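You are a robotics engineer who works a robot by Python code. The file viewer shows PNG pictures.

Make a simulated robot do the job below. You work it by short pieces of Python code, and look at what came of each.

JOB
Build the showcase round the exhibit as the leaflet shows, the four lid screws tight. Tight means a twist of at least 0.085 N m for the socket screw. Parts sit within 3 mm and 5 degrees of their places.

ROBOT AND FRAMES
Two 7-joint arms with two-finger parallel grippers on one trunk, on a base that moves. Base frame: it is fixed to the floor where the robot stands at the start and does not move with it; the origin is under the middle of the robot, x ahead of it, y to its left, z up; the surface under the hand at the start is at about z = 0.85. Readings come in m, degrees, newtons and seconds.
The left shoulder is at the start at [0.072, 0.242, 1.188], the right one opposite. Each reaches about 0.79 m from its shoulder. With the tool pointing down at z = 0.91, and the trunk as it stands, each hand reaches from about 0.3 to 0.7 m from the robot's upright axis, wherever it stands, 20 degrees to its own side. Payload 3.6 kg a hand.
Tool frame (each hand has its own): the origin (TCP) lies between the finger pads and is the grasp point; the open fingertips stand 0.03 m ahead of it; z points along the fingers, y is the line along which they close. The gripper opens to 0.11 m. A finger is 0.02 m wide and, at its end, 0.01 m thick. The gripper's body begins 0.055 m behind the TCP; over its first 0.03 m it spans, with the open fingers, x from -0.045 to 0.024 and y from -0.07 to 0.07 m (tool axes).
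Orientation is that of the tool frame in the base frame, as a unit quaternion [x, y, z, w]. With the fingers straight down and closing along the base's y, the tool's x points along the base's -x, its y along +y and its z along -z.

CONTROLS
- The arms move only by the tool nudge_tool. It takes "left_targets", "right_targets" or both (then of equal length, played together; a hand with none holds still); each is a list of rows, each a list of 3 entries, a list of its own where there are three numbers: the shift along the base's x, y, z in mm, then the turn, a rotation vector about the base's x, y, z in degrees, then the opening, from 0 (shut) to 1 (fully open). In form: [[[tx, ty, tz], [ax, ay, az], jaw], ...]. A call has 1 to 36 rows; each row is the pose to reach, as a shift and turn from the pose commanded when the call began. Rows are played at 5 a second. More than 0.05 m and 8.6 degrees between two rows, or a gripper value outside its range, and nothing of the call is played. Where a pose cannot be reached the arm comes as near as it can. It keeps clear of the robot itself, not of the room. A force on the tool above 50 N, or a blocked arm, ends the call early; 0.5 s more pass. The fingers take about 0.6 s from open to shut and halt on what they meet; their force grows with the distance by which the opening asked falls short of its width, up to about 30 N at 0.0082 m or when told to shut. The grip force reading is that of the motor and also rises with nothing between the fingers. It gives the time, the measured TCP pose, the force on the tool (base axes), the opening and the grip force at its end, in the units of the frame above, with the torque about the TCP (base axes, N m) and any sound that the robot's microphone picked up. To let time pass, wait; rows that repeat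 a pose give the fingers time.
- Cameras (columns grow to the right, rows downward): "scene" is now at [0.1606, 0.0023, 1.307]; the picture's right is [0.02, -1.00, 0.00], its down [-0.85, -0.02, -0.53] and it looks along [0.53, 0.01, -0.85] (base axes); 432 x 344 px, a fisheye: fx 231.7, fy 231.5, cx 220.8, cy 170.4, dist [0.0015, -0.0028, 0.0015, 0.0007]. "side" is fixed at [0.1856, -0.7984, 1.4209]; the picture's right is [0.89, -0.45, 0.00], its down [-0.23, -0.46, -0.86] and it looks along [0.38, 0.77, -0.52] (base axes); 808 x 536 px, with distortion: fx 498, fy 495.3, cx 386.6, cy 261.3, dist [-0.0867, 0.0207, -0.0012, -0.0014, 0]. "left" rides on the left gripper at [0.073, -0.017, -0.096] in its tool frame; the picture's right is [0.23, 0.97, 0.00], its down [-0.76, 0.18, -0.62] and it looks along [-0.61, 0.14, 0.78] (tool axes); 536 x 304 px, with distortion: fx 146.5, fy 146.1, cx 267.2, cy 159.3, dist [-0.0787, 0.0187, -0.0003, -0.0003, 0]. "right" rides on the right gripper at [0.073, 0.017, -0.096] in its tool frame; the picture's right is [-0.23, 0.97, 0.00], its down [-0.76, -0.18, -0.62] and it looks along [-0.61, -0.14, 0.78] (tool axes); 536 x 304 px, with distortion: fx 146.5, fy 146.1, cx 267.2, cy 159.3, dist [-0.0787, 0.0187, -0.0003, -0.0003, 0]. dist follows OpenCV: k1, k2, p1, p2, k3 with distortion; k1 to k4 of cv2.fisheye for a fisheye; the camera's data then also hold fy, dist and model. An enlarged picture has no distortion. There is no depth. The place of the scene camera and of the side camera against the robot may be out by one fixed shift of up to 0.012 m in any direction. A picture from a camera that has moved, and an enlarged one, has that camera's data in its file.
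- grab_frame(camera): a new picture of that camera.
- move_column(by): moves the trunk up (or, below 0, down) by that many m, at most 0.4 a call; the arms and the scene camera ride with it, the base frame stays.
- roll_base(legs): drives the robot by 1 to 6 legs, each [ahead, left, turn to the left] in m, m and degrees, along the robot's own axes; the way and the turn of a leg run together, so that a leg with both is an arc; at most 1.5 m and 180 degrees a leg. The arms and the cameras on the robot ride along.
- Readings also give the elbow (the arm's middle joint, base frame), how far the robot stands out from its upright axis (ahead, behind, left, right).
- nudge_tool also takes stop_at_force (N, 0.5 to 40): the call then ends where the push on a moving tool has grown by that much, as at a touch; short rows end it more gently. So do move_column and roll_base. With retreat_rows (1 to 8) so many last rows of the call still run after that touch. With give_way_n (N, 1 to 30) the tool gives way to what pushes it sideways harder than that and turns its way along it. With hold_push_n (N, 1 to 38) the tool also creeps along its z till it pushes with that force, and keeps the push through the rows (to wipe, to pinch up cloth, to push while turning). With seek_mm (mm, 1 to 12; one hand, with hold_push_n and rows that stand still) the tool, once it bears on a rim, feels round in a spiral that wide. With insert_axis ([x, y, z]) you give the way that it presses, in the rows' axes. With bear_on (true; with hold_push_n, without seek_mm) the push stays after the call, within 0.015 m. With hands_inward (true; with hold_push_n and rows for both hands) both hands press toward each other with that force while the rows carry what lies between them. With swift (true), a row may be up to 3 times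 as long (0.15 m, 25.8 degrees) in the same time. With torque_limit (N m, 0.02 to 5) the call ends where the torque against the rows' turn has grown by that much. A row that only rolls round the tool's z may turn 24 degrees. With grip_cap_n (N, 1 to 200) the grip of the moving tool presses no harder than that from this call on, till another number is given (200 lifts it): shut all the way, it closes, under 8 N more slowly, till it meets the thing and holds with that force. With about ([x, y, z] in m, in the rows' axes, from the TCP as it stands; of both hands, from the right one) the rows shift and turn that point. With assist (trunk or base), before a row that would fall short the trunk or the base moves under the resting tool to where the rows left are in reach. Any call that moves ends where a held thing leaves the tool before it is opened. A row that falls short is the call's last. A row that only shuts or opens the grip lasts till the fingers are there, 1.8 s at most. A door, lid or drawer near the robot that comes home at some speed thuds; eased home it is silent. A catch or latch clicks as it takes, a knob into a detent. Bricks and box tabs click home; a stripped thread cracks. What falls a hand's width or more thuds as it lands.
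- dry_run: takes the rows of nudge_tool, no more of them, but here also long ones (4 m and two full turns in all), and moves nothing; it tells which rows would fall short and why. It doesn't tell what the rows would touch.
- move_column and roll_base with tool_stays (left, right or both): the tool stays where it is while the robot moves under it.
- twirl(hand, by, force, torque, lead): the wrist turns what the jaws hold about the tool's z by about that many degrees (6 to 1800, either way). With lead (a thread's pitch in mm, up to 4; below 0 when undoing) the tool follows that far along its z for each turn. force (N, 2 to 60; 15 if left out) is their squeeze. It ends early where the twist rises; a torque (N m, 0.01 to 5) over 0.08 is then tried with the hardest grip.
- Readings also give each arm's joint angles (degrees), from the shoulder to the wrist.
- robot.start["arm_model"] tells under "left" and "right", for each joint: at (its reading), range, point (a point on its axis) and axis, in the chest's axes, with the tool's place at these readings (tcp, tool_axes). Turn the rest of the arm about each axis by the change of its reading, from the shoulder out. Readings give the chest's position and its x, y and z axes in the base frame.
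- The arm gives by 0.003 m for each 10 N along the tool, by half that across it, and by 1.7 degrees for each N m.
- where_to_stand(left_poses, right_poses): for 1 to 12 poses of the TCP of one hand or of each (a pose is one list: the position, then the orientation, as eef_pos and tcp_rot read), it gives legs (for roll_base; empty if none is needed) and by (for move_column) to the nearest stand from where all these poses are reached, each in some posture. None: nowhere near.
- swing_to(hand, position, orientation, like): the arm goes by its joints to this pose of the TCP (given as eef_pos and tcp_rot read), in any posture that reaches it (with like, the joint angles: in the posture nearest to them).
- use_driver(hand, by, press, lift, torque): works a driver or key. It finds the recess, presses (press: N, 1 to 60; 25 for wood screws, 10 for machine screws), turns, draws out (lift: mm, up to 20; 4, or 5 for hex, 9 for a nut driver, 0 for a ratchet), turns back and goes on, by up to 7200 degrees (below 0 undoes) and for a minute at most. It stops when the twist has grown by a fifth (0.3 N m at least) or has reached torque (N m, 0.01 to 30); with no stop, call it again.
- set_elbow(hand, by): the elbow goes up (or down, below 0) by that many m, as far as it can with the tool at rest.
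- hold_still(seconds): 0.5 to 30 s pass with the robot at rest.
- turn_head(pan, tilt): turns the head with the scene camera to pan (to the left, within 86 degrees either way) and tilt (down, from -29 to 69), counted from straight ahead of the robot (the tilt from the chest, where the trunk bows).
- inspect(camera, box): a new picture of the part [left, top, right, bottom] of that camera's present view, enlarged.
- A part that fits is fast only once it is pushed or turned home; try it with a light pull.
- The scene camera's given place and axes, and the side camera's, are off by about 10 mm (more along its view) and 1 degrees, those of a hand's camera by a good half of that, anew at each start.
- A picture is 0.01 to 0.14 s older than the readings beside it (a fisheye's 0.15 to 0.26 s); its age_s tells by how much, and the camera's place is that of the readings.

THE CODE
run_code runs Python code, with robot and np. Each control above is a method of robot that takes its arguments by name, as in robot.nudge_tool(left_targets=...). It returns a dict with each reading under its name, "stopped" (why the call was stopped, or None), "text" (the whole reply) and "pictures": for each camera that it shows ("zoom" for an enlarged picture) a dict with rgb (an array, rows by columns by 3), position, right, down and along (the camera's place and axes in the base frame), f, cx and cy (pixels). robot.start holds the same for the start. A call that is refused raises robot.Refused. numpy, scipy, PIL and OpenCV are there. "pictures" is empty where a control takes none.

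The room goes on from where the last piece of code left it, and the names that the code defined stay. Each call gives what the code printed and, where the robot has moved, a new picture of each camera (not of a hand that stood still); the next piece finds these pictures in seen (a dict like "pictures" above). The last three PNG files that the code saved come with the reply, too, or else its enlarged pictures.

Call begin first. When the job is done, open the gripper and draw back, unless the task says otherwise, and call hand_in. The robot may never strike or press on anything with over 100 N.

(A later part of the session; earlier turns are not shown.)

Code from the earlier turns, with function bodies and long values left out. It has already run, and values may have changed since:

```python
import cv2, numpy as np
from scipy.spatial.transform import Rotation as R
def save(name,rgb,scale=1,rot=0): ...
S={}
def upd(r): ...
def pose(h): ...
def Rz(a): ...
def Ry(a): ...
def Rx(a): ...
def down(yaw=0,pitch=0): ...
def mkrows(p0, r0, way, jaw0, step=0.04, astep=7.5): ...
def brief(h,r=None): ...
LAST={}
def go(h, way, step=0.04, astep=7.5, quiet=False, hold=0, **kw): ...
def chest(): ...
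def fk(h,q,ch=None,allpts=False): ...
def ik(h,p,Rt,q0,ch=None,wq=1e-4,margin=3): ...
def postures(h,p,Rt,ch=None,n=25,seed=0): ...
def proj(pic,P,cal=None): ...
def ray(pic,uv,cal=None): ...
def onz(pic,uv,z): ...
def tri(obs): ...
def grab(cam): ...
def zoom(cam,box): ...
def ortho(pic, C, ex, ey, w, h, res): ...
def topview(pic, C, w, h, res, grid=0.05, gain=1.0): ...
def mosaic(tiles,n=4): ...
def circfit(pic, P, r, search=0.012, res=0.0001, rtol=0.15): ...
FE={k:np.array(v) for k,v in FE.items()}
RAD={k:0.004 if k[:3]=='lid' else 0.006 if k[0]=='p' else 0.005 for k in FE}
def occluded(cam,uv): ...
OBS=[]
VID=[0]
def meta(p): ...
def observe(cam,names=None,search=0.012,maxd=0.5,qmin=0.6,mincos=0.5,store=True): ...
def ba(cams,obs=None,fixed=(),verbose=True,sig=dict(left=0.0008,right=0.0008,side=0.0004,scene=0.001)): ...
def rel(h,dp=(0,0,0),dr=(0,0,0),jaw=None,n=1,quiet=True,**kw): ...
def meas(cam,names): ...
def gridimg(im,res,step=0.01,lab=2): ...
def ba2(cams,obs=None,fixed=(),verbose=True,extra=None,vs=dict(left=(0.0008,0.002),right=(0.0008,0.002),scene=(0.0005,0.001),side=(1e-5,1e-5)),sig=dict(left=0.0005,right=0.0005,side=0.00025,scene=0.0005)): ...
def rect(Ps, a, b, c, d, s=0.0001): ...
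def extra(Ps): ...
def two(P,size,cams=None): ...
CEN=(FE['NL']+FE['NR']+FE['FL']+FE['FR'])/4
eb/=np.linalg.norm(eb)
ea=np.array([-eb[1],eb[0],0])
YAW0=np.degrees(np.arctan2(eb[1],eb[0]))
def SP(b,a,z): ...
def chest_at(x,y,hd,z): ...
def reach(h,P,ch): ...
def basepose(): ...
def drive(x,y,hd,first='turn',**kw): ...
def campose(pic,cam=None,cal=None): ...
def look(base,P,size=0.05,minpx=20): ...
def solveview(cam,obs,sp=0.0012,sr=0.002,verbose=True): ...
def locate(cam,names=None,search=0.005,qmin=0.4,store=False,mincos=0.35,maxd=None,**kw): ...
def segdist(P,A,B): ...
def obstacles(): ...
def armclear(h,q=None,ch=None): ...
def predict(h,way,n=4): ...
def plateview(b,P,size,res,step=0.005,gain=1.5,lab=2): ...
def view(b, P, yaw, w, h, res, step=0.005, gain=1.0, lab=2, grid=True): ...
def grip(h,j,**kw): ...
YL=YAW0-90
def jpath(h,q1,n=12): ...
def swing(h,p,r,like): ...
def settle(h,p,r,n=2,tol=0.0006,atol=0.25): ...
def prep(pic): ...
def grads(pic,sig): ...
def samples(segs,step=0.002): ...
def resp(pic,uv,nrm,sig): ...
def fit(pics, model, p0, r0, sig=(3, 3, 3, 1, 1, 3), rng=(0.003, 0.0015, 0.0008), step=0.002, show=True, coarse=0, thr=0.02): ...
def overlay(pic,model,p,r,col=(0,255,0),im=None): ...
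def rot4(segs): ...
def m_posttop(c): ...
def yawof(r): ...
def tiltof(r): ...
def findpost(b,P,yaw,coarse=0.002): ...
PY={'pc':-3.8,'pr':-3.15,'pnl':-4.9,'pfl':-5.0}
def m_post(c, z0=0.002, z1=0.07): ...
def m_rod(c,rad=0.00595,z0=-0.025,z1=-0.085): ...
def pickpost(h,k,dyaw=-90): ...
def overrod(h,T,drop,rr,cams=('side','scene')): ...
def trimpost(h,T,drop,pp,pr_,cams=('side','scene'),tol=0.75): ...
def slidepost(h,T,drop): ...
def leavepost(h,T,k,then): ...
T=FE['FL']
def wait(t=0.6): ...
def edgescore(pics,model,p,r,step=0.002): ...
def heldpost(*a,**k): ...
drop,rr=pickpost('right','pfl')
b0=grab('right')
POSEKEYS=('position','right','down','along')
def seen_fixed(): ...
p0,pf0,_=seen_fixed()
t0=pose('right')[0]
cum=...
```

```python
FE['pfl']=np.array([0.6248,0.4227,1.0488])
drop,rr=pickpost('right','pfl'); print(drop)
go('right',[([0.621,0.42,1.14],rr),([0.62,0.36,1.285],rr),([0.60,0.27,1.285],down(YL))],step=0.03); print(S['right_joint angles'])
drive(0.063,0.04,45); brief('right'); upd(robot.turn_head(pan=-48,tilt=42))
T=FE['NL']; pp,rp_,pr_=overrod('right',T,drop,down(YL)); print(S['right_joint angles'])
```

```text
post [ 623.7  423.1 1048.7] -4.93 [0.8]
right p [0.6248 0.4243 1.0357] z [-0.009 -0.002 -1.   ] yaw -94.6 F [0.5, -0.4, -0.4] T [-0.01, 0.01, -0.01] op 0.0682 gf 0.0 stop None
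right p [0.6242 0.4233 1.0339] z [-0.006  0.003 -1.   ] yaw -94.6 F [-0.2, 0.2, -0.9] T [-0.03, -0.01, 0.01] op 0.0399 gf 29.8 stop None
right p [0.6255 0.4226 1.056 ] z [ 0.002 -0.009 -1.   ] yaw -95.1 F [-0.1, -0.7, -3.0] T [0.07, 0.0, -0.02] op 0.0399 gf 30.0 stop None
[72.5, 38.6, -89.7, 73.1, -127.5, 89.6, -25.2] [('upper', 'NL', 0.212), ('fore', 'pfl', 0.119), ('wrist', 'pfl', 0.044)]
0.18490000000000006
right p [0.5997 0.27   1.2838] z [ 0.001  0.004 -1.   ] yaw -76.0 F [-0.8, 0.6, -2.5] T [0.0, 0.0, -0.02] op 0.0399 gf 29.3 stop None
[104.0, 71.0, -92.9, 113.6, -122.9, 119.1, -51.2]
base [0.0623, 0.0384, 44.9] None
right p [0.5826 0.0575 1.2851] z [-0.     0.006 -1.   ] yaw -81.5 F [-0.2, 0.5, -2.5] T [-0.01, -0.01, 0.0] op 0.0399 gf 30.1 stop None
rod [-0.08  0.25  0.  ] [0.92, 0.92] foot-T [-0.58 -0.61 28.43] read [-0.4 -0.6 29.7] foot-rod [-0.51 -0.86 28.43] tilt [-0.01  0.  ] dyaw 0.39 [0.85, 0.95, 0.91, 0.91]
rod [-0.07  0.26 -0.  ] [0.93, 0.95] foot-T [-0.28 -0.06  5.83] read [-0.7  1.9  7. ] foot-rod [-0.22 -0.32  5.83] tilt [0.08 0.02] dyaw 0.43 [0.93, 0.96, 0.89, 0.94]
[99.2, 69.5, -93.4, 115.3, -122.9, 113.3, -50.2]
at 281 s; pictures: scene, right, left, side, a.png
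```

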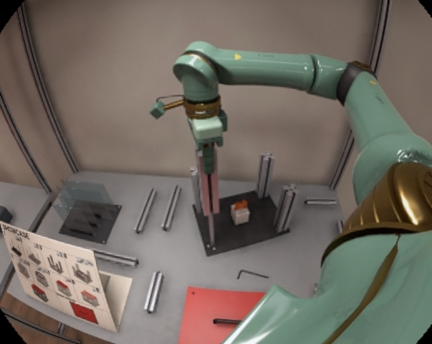

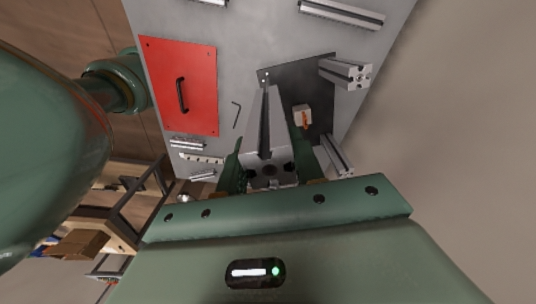

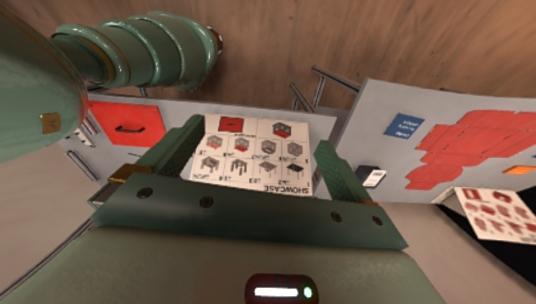

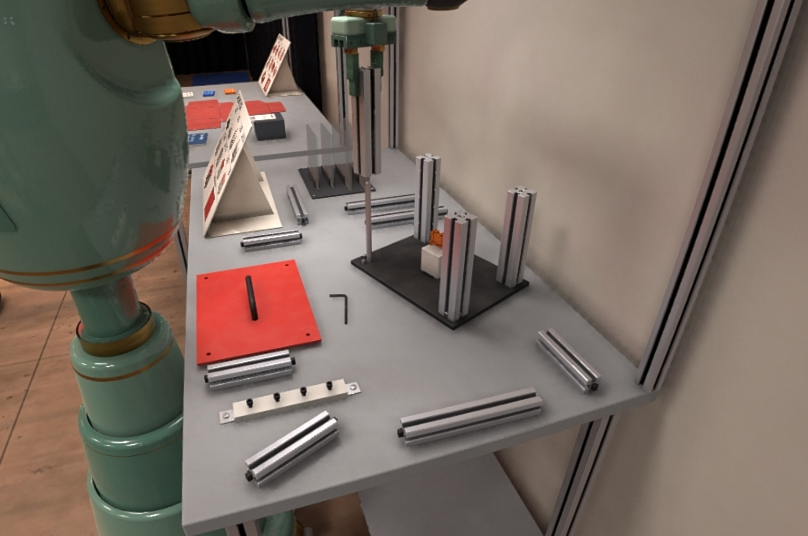

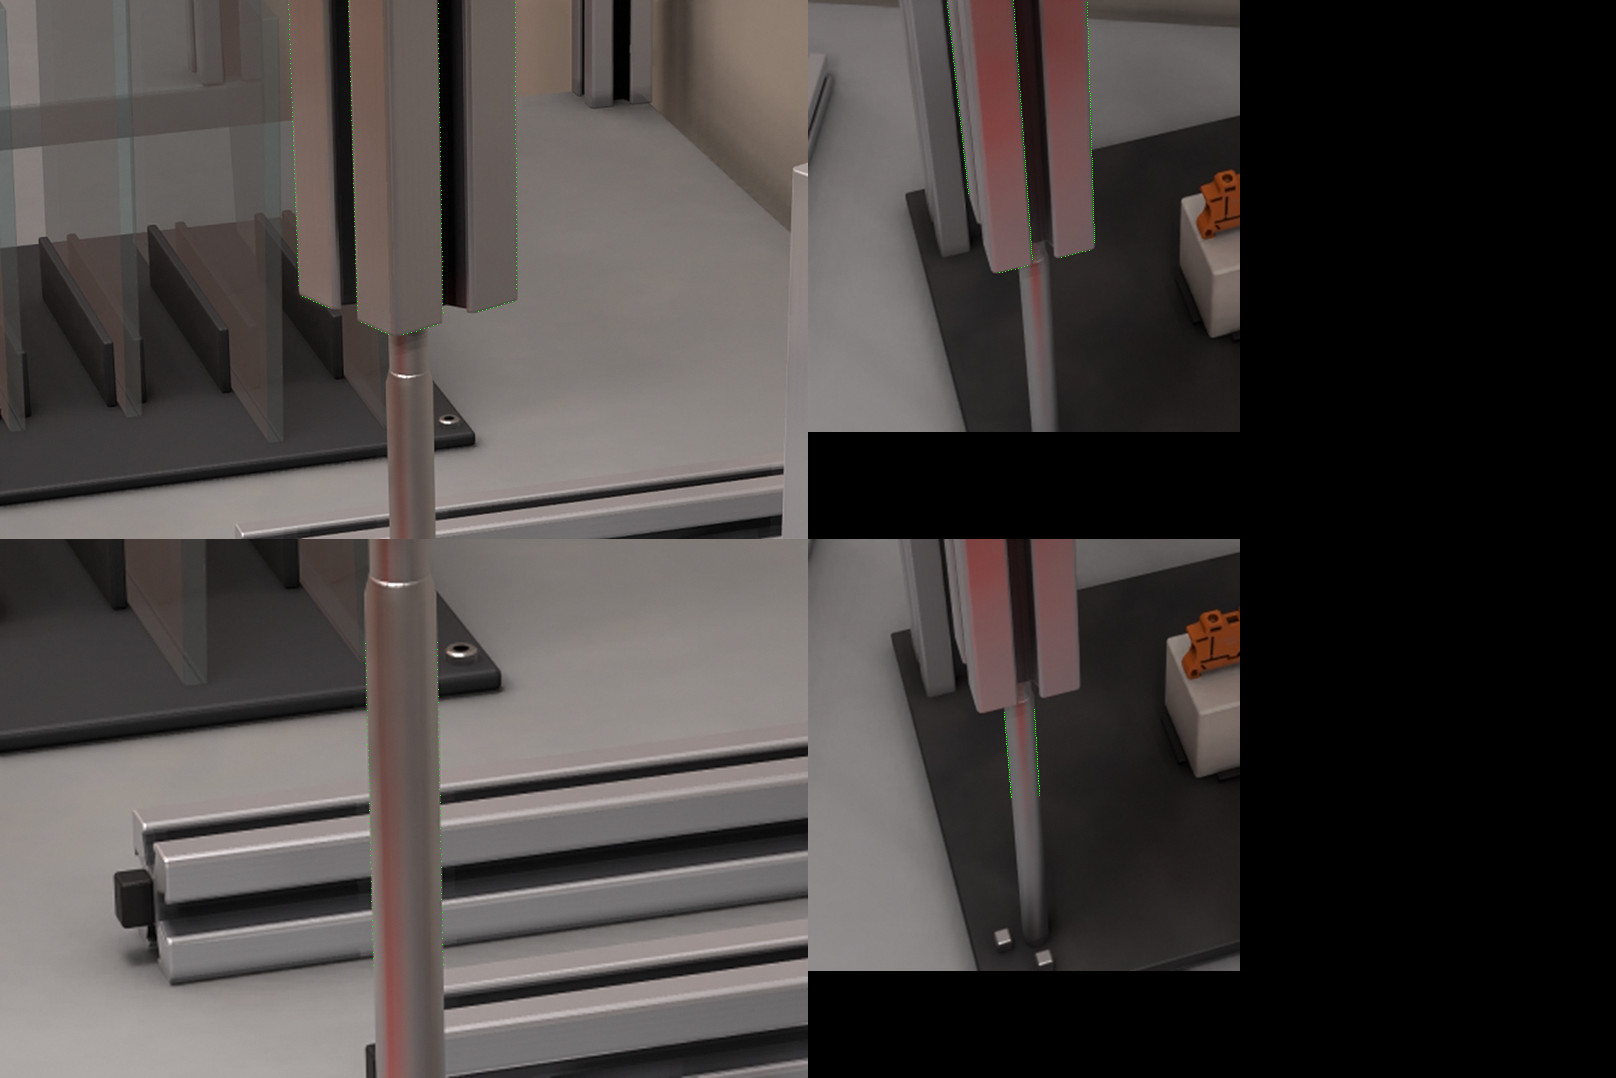

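```python
ok=slidepost('right',T,drop); print(ok)
if ok:
    leavepost('right',T,'NL',(SP(-0.03,0.06,1.22),down(YL)))
    RAD['NL']=0.0064; FE['NL']=FE['NL']*[1,1,0]+[0,0,1.0605]
SD=grab('side'); SC=grab('scene')
save('a',np.hstack([look(SD,[T[0],T[1],0.87],0.09)['rgb'][50:482],look(SC,[T[0],T[1],0.87],0.09)['rgb']]))
```

```text
right p [0.5717 0.0706 1.2164] z [-0.001 -0.002 -1.   ] yaw -76.2 F [-0.6, -0.6, -1.4] T [-0.07, -0.08, 0.0] op 0.0399 gf 30.8 stop None
right p [0.5721 0.0696 1.1557] z [-0.002  0.001 -1.   ] yaw -76.7 F [-0.4, 0.0, -3.3] T [0.02, 0.07, -0.02] op 0.0399 gf 30.2 stop None
right p [0.5716 0.0684 1.0963] z [ 0.001  0.004 -1.   ] yaw -76.7 F [-1.1, 2.1, -1.9] T [0.09, 0.15, 0.0] op 0.0399 gf 30.1 stop None
right p [0.5718 0.0692 1.0593] z [-0.     0.003 -1.   ] yaw -76.8 F [-0.6, 2.2, -1.4] T [0.05, 0.08, 0.0] op 0.0399 gf 29.4 stop None
right p [0.5718 0.0694 1.0459] z [ 0.001  0.002 -1.   ] yaw -76.8 F [-0.6, 2.4, -1.3] T [-0.04, 0.12, 0.03] op 0.0399 gf 30.1 stop stopped in row 11 (right hand): the force on the tool changed by as much as was asked; the commanded pose now lies on the row's line, as far along as the tool got
foot z 0.861
True
right p [0.5708 0.0679 1.0458] z [ 0.001  0.002 -1.   ] yaw -76.4 F [-0.2, -1.1, -0.3] T [-0.04, -0.03, 0.01] op 0.057 gf 0.1 stop None
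right p [0.6393 0.0179 1.2197] z [-0.     0.003 -1.   ] yaw -76.2 F [0.0, 0.1, 0.2] T [-0.02, -0.02, 0.01] op 0.057 gf 0.1 stop None
post [ 571.4   67.5 1061.3] 13.91 [0.71]
at 299 s; pictures: scene, right, side, a.png
```

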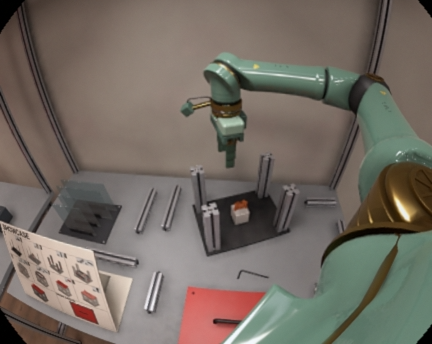

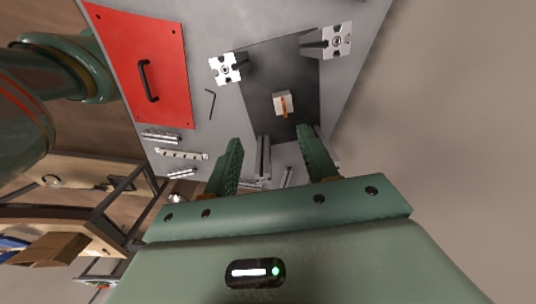

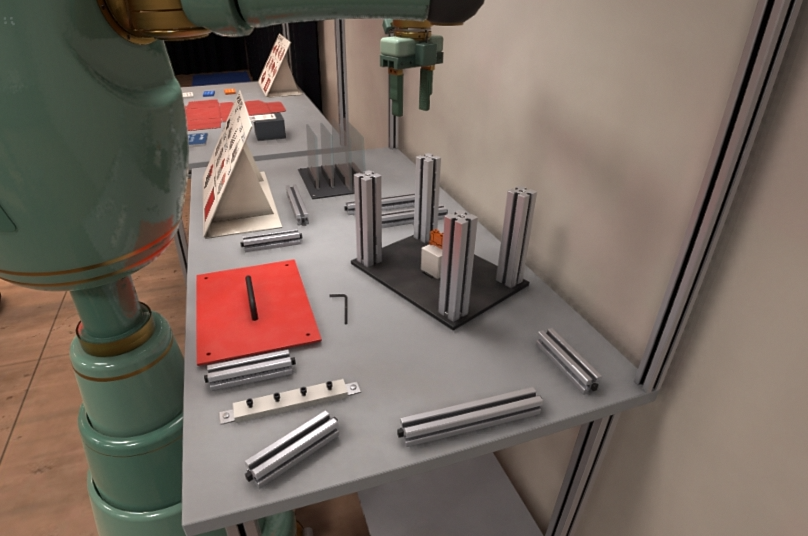

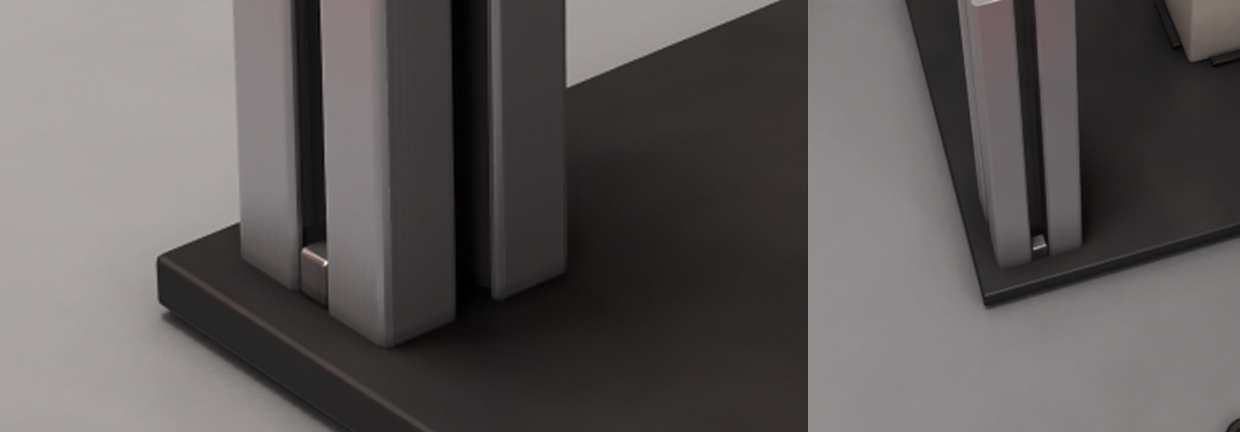

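```python
PK=('NL','FL','NR','FR')
ROD={k:FE[k]*[1,1,0]+[0,0,1.06] for k in PK}
for k in PK: FE['t'+k]=FE[k]*[1,1,0]+[0,0,1.061]; PY['t'+k]=YAW0
FE_all=dict(FE); 
for k in PK: del FE[k]
def observe(cam,names=None,search=0.012,maxd=0.5,qmin=0.6,mincos=0.5,store=True,hide=None):
    b=grab(cam); H,W=b['rgb'].shape[:2]; tiles=[]; VID[0]+=1; pc,Rc=campose(b); out={}
    for k in (names or FE):
        P=FE[k]; d=np.linalg.norm(P-pc)
        if (P-pc)@Rc[:,2]<0.3*d or d>maxd or (pc[2]-P[2])/d<mincos: continue
        uv=proj(b,P)
        if not(8<uv[0]<W-8 and 8<uv[1]<H-8) or occluded(cam,uv): continue
        if k[0]=='t':
            z=look(b,P,0.066); X,r=fit([z],m_posttop,P,Rz(PY[k]),sig=(3,3,0.001,0.001,0.001,1.5),step=0.001,coarse=min(search,0.0035),rng=(0.001,0.0006,0.0006),show=False)
            q=edgescore([z],m_posttop,X,r,0.001)[0]; good=q>0.55 and LAST['fitq'][0]>0.45; rr=yawof(r)
            im=ortho({**z,'rgb':overlay(z,m_posttop,X,r)},X,[0,-1,0],[1,0,0],0.056,0.056,0.0002)
        else:
            z=look(b,P,2*(search+RAD[k]*1.6)); X,rr,q,im=circfit(z,P,RAD[k],search)
            good=X is not None and q>qmin and abs(rr/RAD[k]-1)<0.15
        if good:
            o=dict(k=k,cam=cam,pic={a:v for a,v in z.items() if a not in('rgb','L','G')},uv=proj(z,X),view=VID[0],q=q,r=rr); out[k]=o
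            if store: OBS.append(o)
        t=cv2.resize(im,(200,200),interpolation=cv2.INTER_AREA); cv2.putText(t,'%d %s %.2f'%(VID[0],k,q),(2,12),0,0.4,(255,255,0) if good else (255,0,0),1); tiles.append(t)
    LAST['obs']=out
    return tiles
def occluded(cam,uv):
    if cam not in('left','right'): return False
    u,v=uv
    if cam=='left': u=536-u
    k=S[cam+'_opening']/0.11; s=lambda x0,x1:x0+(x1-x0)*k
    poly=np.array([[110,304],[140,235],[s(205,160),198],[s(252,205),s(133,140)],[s(268,222),s(133,140)],[s(268,226),196],[s(272,335),180],[s(270,322),s(128,116)],[s(285,335),s(128,116)],[s(335,410),172],[410,172],[418,215],[500,304]],np.float32)
    return cv2.pointPolygonTest(poly,(float(u),float(v)),True)>-4
OBS_old=list(OBS); tiles=[]
grip('right',1.0)
for p,rr in [(SP(-0.02,0.02,1.24),down(YL)),(SP(-0.02,-0.08,1.22),down(YL)),(SP(0.03,0.0,1.26),down(-20)),(SP(-0.04,0.03,1.24),Ry(-15)*down(-10)),(SP(-0.06,0.05,1.24),down(-130))]:
    go('right',[(p,rr)],quiet=True); wait(0.5); print(S['right_joint angles']); tiles+=observe('right',search=0.004,maxd=0.6,mincos=0.6)
tiles+=observe('scene',search=0.004,maxd=1.5,mincos=0.3)
save('a',mosaic(tiles,8))
for k in PK: print(k,[round(o['r']-YAW0,2) for o in OBS if o['k']=='t'+k])
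```

```text
right p [0.6399 0.0176 1.2202] z [-0.002  0.001 -1.   ] yaw -76.4 F [0.1, 0.5, -0.3] T [0.0, -0.01, 0.01] op 0.1101 gf 0.0 stop None
[95.7, 80.5, -91.4, 102.6, -125.8, 113.3, -73.9]
[92.9, 92.7, -91.6, 100.3, -125.3, 109.5, -86.6]
[95.9, 76.0, -89.6, 88.4, -128.4, 116.7, -141.6]
[92.2, 85.0, -89.1, 119.6, -138.0, 107.8, -124.6]
[80.9, 80.3, -75.6, 112.8, -128.7, 116.1, -11.6]
NL [np.float64(0.11), np.float64(-0.02), np.float64(-0.16)]
FL [np.float64(-0.02), np.float64(-0.09), np.float64(0.1), np.float64(-0.15)]
NR [np.float64(0.08), np.float64(-0.17), np.float64(0.08), np.float64(-0.21), np.float64(0.11)]
FR [np.float64(0.09), np.float64(0.02), np.float64(-0.1), np.float64(0.0), np.float64(0.56)]
at 311 s; pictures: scene, right, side, a.png
```

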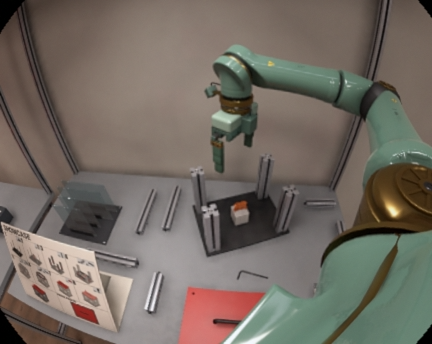

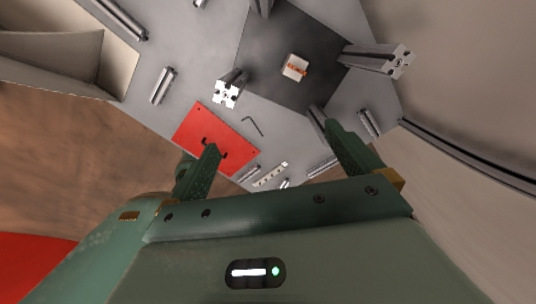

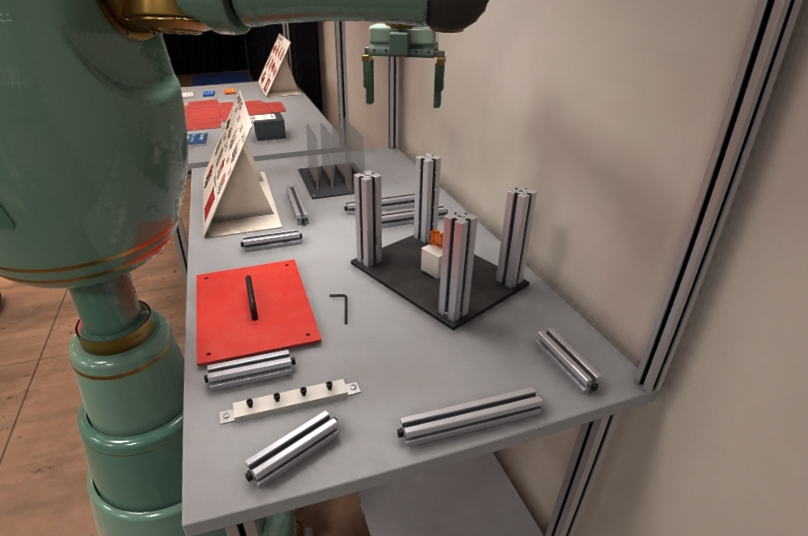

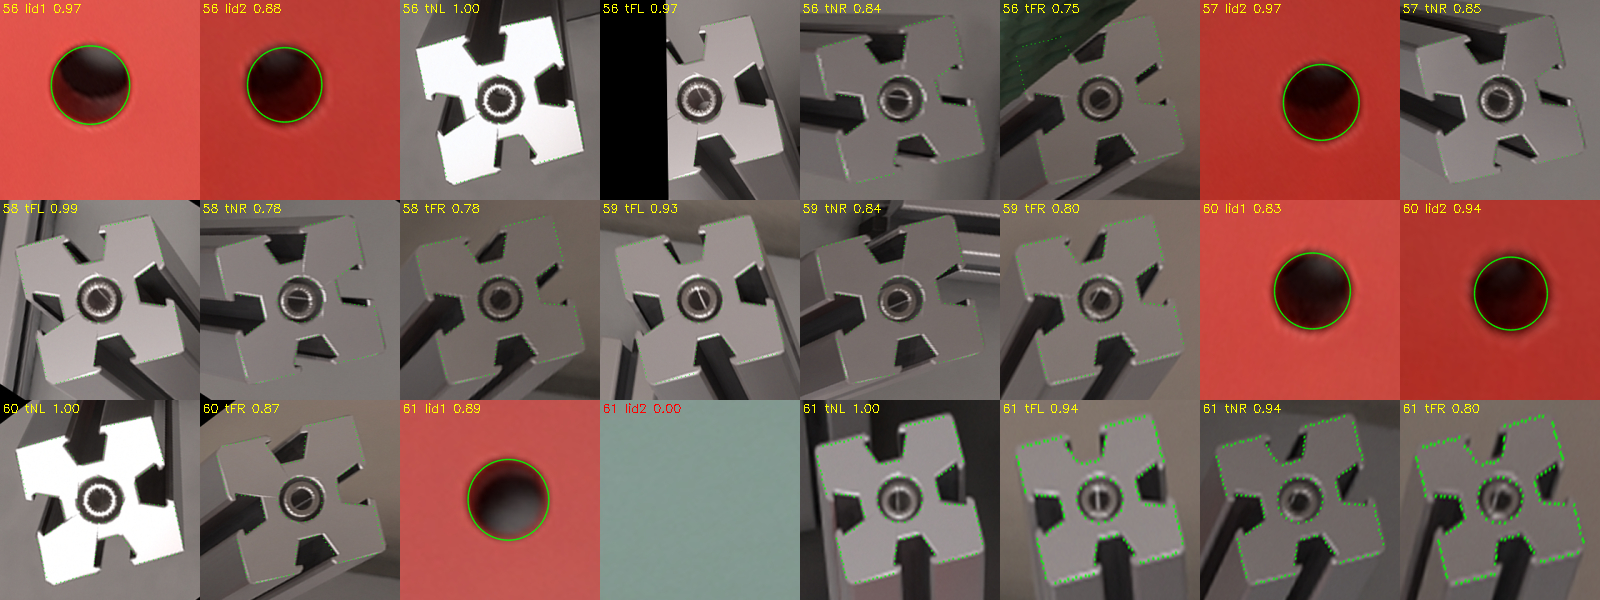

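```python
new=[o for o in OBS if o['view']>=56]
def ex2(Ps): return np.concatenate([np.r_[(Ps['t'+k][:2]-ROD[k][:2])/0.0006,(Ps['t'+k][2]-1.061)/0.0001] for k in PK])
ba2([],obs=new,fixed=('lid1','lid2','lid3','lid4'),extra=ex2)
def ba_(P): d=np.array(P)-CEN; return np.round(np.array([d@eb,d@ea,P[2]])*1000,2)
for k in PK: print(k,ba_(FE['t'+k]))
RAILS={'S1':([0.403,0.252],-8.5,0.129),'S2':([0.255,-0.163],-8.7,0.129),'S3':([0.269,-0.336],16.5,0.129),'S4':([0.72,-0.37],82,0.129),'L1':([0.515,-0.402],-9,0.209),'L2':([0.747,0.223],-8,0.209),'L3':([0.733,0.324],-8,0.209),'L4':([0.52,0.43],82,0.209)}
predict('right',[([0.50,0.2,1.2],down(-40)),([0.43,0.215,1.12],down(-8.5))])
go('right',[([0.50,0.2,1.2],down(-40)),([0.43,0.215,1.12],down(-8.5))]); wait(0.5); print(S['right_joint angles'],armclear('right'))
b=grab('right'); save('a',view(b,[0.403,0.252,0.879],-8.5,0.07,0.16,0.00015))
```

```text
tFL [ 736.6  108.2 1061. ] [0.25 0.25 0.1 ] 4
tFR [ 795.7 -134.  1061. ] [0.27 0.27 0.1 ] 5
tNL [ 572.    68.1 1061. ] [0.22 0.2  0.1 ] 3
tNR [ 631.2 -174.7 1061. ] [0.22 0.25 0.1 ] 5
(56, 'right') [-0.4  1.2 -0.2] [-0.04 -0.04 -0.04] lid1 0.10, lid2 0.10, tNL 0.09, tFL 0.03, tNR 0.05, tFR 0.03
(57, 'right') [ 0.9 -0.5 -0.6] [ 0.14 -0.04  0.01] lid2 0.21, tNR 0.10
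(58, 'right') [ 0.3 -0.5 -0.6] [0.08 0.01 0.04] tFL 0.02, tNR 0.11, tFR 0.09
(59, 'right') [ 0.6 -0.6 -0.5] [0.08 0.06 0.05] tFL 0.06, tNR 0.03, tFR 0.04
(60, 'right') [-0.9  0.6 -0.4] [ 0.05 -0.04  0.01] lid1 0.07, lid2 0.18, tNL 0.12, tFR 0.08
(61, 'scene') [-0.2 -0.1 -0. ] [ 0.   -0.03  0.03] lid1 0.22, tNL 0.22, tFL 0.14, tNR 0.12, tFR 0.03
NL [ -84.78  124.77 1060.98]
FL [  84.62  124.71 1060.99]
NR [ -84.84 -125.15 1061.01]
FR [  84.66 -124.6  1060.99]
[0.5 0.2 1.2] [  88.   44.  -90.  107. -127.  107.  -66.] err 0.0000 ('wrist', 'NL', 0.197)
[0.43  0.215 1.12 ] [  81.   36.  -97.  111. -132.   97.  -80.] err 0.0000 ('wrist', 'leaf0', 0.118)
right p [0.4307 0.2153 1.1216] z [ 0.002  0.002 -1.   ] yaw -8.3 F [-0.3, -0.4, 0.6] T [0.02, -0.02, 0.0] op 0.1101 gf 0.0 stop None
[79.8, 36.4, -96.6, 110.7, -132.9, 97.0, -80.3] [('upper', 'NL', 0.237), ('fore', 'leaf0', 0.178), ('wrist', 'leaf0', 0.121)]
at 316 s; pictures: scene, right, side, a.png
```

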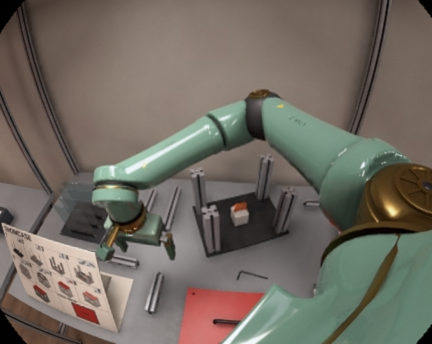

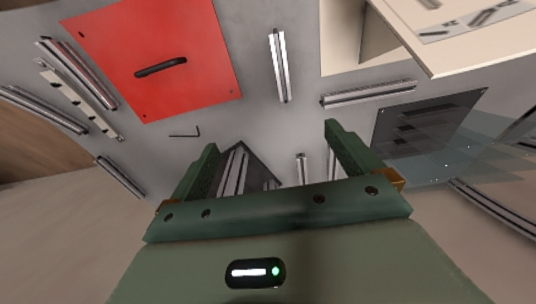

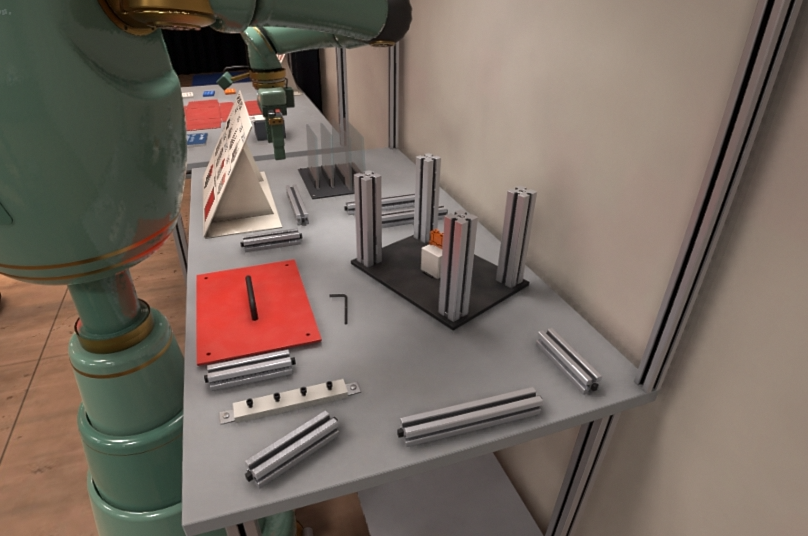

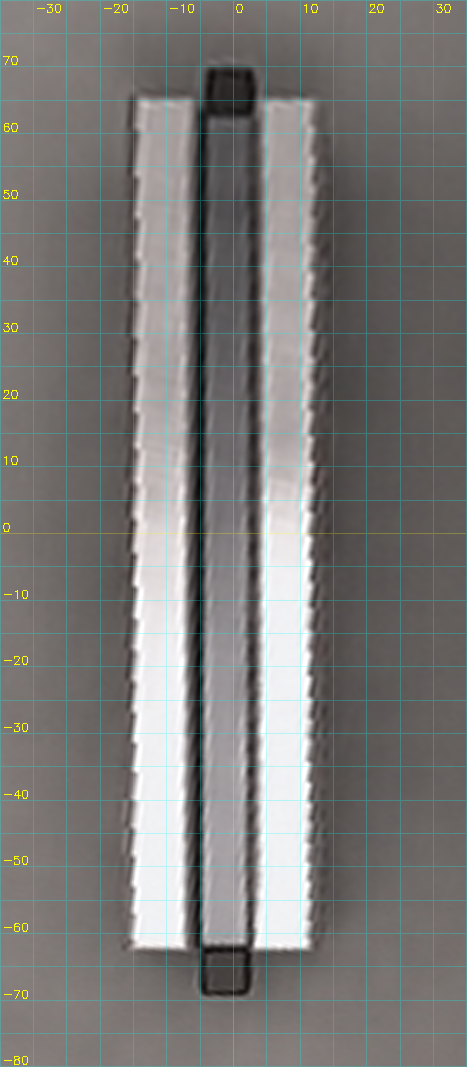

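```python
go('right',[([0.47,0.15,1.22],down(-30),0.3),([0.60,0.05,1.25],down(-45))]); drive(0.05,0.0,15); brief('right'); print(S['right_joint angles'])
Pq=np.array([0.47,-0.30,1.17]); pc_=campose(grab('side'))[0]; v=Pq-pc_; az=np.degrees(np.arctan2(v[1],v[0]))
el=np.degrees(np.arctan2(pc_[2]-Pq[2]-0.09,np.hypot(v[0],v[1]))); print(az,el)
ax=Rz(az-90).apply([1,0,0]); tl=R.from_rotvec(-ax*np.radians(el))
ims=[]
for yw in (az-90,az-180):
    rr=tl*down(yw); go('right',[(Pq,rr)]); wait(0.5); print(S['right_joint angles'])
    p,q=pose('right'); SD=grab('side'); C=p+q.apply([0,0,-0.1]); z=look(SD,C,0.3)
    exx=q.apply([1,0,0]) if yw==az-90 else q.apply([0,1,0])
    if yw!=az-90: C=C+q.apply([0.085,0,0])
    ims.append(gridimg(ortho(z,C,exx,q.apply([0,0,-1]),0.24,0.29,0.0003),0.0003,0.01,2))
save('a',ims[0]); save('b',ims[1])
```

```text
right p [0.5993 0.0488 1.2519] z [-0.005 -0.002 -1.   ] yaw -45.2 F [-0.5, -0.5, 0.2] T [0.02, -0.02, 0.0] op 0.0328 gf 0.2 stop None
base [0.0497, 0.0006, 15.2] None
right p [ 0.5227 -0.2587  1.2516] z [-0.006 -0.001 -1.   ] yaw -74.9 F [-0.9, -0.8, 0.5] T [-0.02, 0.0, 0.0] op 0.0328 gf 0.0 stop None
[95.5, 72.5, -91.3, 111.3, -124.5, 113.0, -88.3]
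59.951830907497815 15.714180099765251
right p [ 0.4687 -0.3009  1.1697] z [-0.138 -0.238 -0.961] yaw -30.2 F [0.3, 0.3, -0.4] T [0.01, 0.0, 0.02] op 0.0328 gf 0.1 stop None
[92.6, 74.0, -104.8, 116.7, -134.3, 115.1, -129.6]
right p [ 0.471  -0.3018  1.1693] z [-0.134 -0.235 -0.963] yaw -120.0 F [-0.4, 0.2, 0.0] T [-0.02, 0.02, 0.02] op 0.0328 gf 0.1 stop None
[82.2, 74.3, -92.8, 116.6, -138.4, 119.2, -42.7]
at 327 s; pictures: scene, right, left, side, a.png, b.png
```

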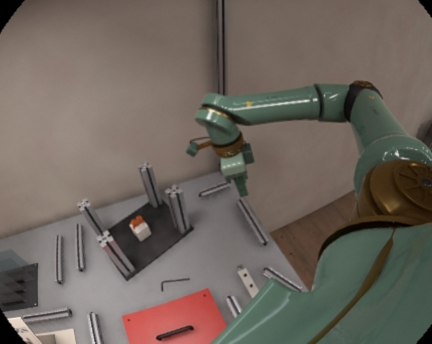

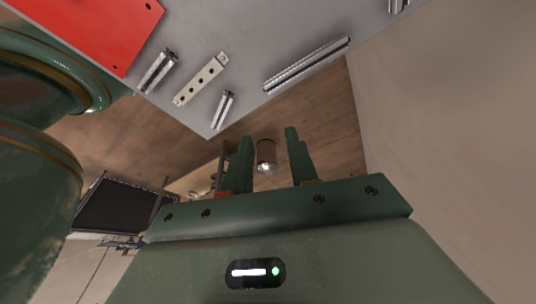

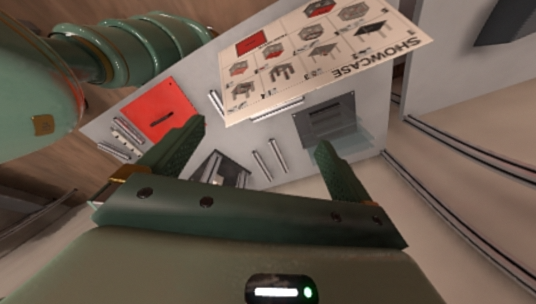

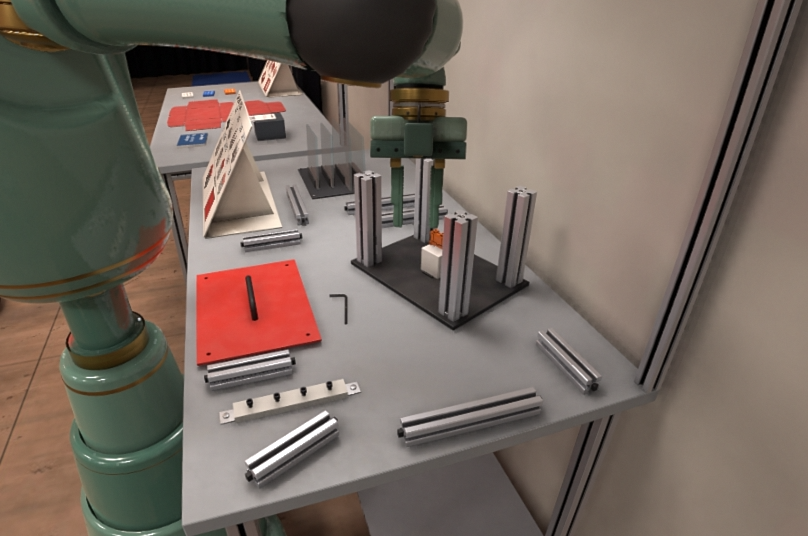

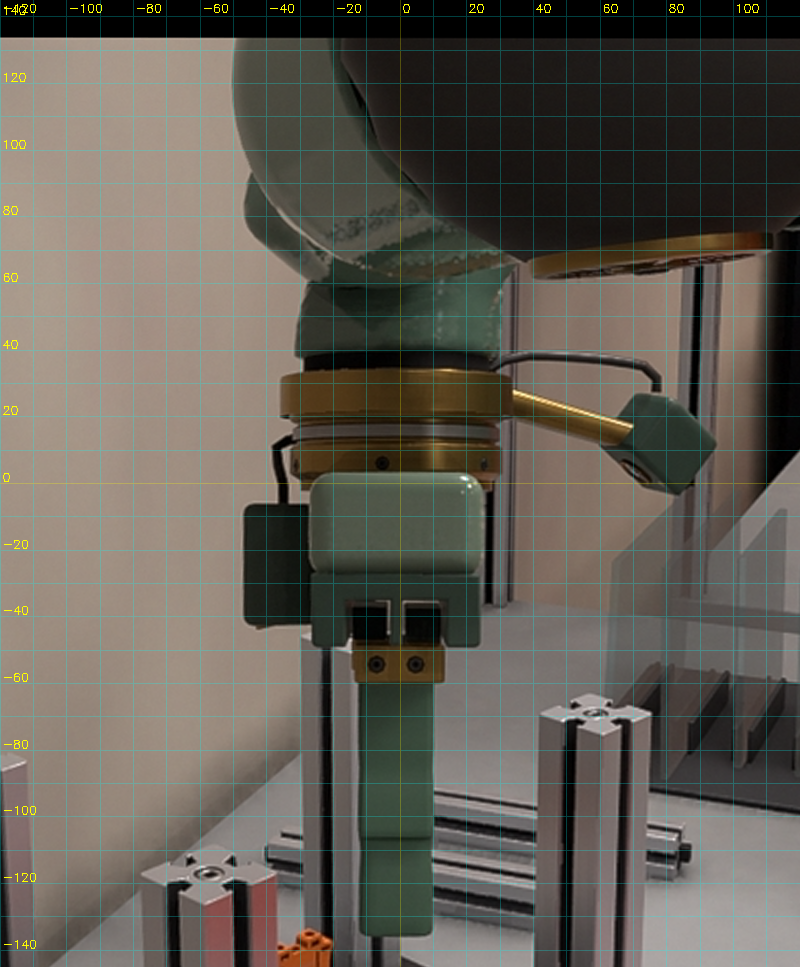

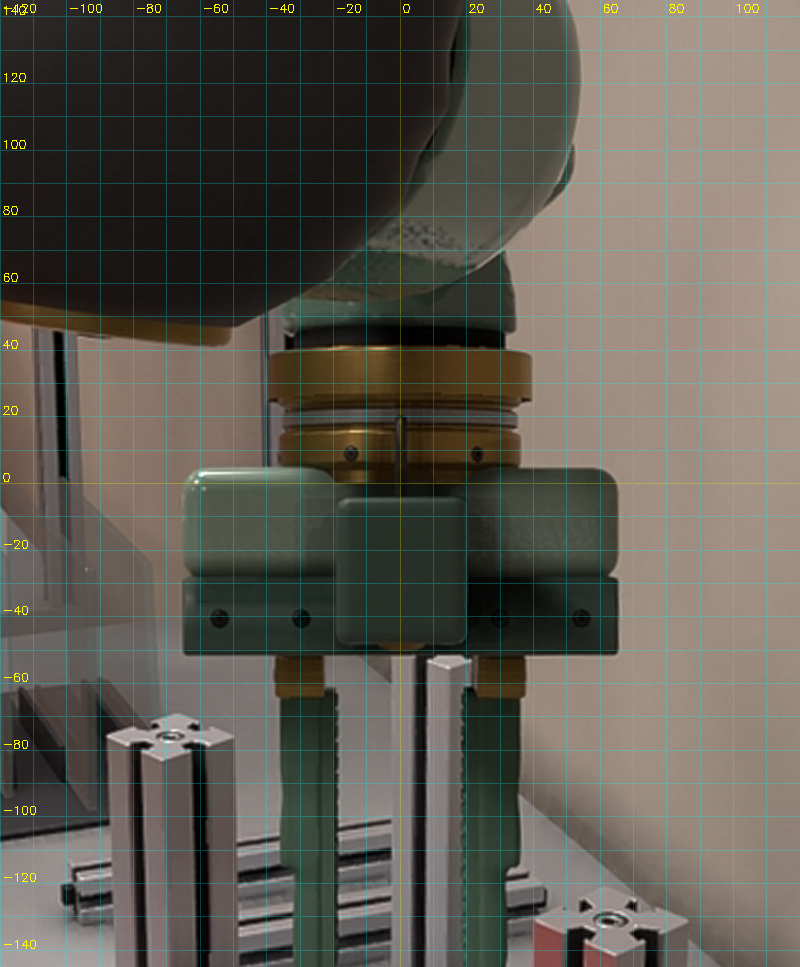

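```python
c,y,L=RAILS['L1']; u=Rz(y).apply([1,0,0])
P=np.r_[c,0.879]
predict('right',[(P+u*0.02+[0,0,0.2],down(y)),(P+u*0.02+[0,0,0.02],down(y))])
go('right',[(P+[0,0,0.27],down(-30),0.55),(P+u*0.0+[0,0,0.10],down(y))]); wait(0.5); print(S['right_joint angles'],armclear('right'))
b=grab('right')
save('a',mosaic([view(b,P-u*0.095,y,0.05,0.05,0.00008,step=0.002),view(b,P-u*0.095-[0,0,0.009],y,0.05,0.05,0.00008,step=0.002)]))
SD=grab('side'); v=Rz(y).apply([0,-1,0])
ims=[]
for s in(-1,1):
    C=P+u*s*0.1045-[0,0,0.015]; z=look(SD,C,0.06); ims.append(gridimg(ortho(z,C+v*0.015,u,[0,0,1],0.05,0.05,0.0001),0.0001,0.002)); ims.append(gridimg(ortho(z,C+v*0.0037,u,[0,0,1],0.05,0.05,0.0001),0.0001,0.002))
save('b',mosaic(ims,2))
C=np.array([0.72,-0.435,0.864]); save('c',look(SD,C,0.06)['rgb'])
```

```text
[ 0.535 -0.405  1.079] [  78.   80. -103.   91. -114.   76. -165.] err 0.0000 ('wrist', 'NR', 0.195)
[ 0.535 -0.405  0.899] [  54.   59. -102.   61.  -98.   49. -167.] err 0.0000 ('fore', 'NR', 0.173)
right p [ 0.5135 -0.4006  0.9778] z [ 0.     0.002 -1.   ] yaw -8.7 F [0.2, 0.1, 0.0] T [0.04, -0.01, -0.01] op 0.0603 gf 0.0 stop None
[62.5, 72.7, -103.1, 83.8, -110.7, 57.2, -157.3] [('upper', 'NR', 0.447), ('fore', 'NR', 0.199), ('wrist', 'NR', 0.183)]
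at 331 s; pictures: scene, right, side, a.png, b.png, c.png
```

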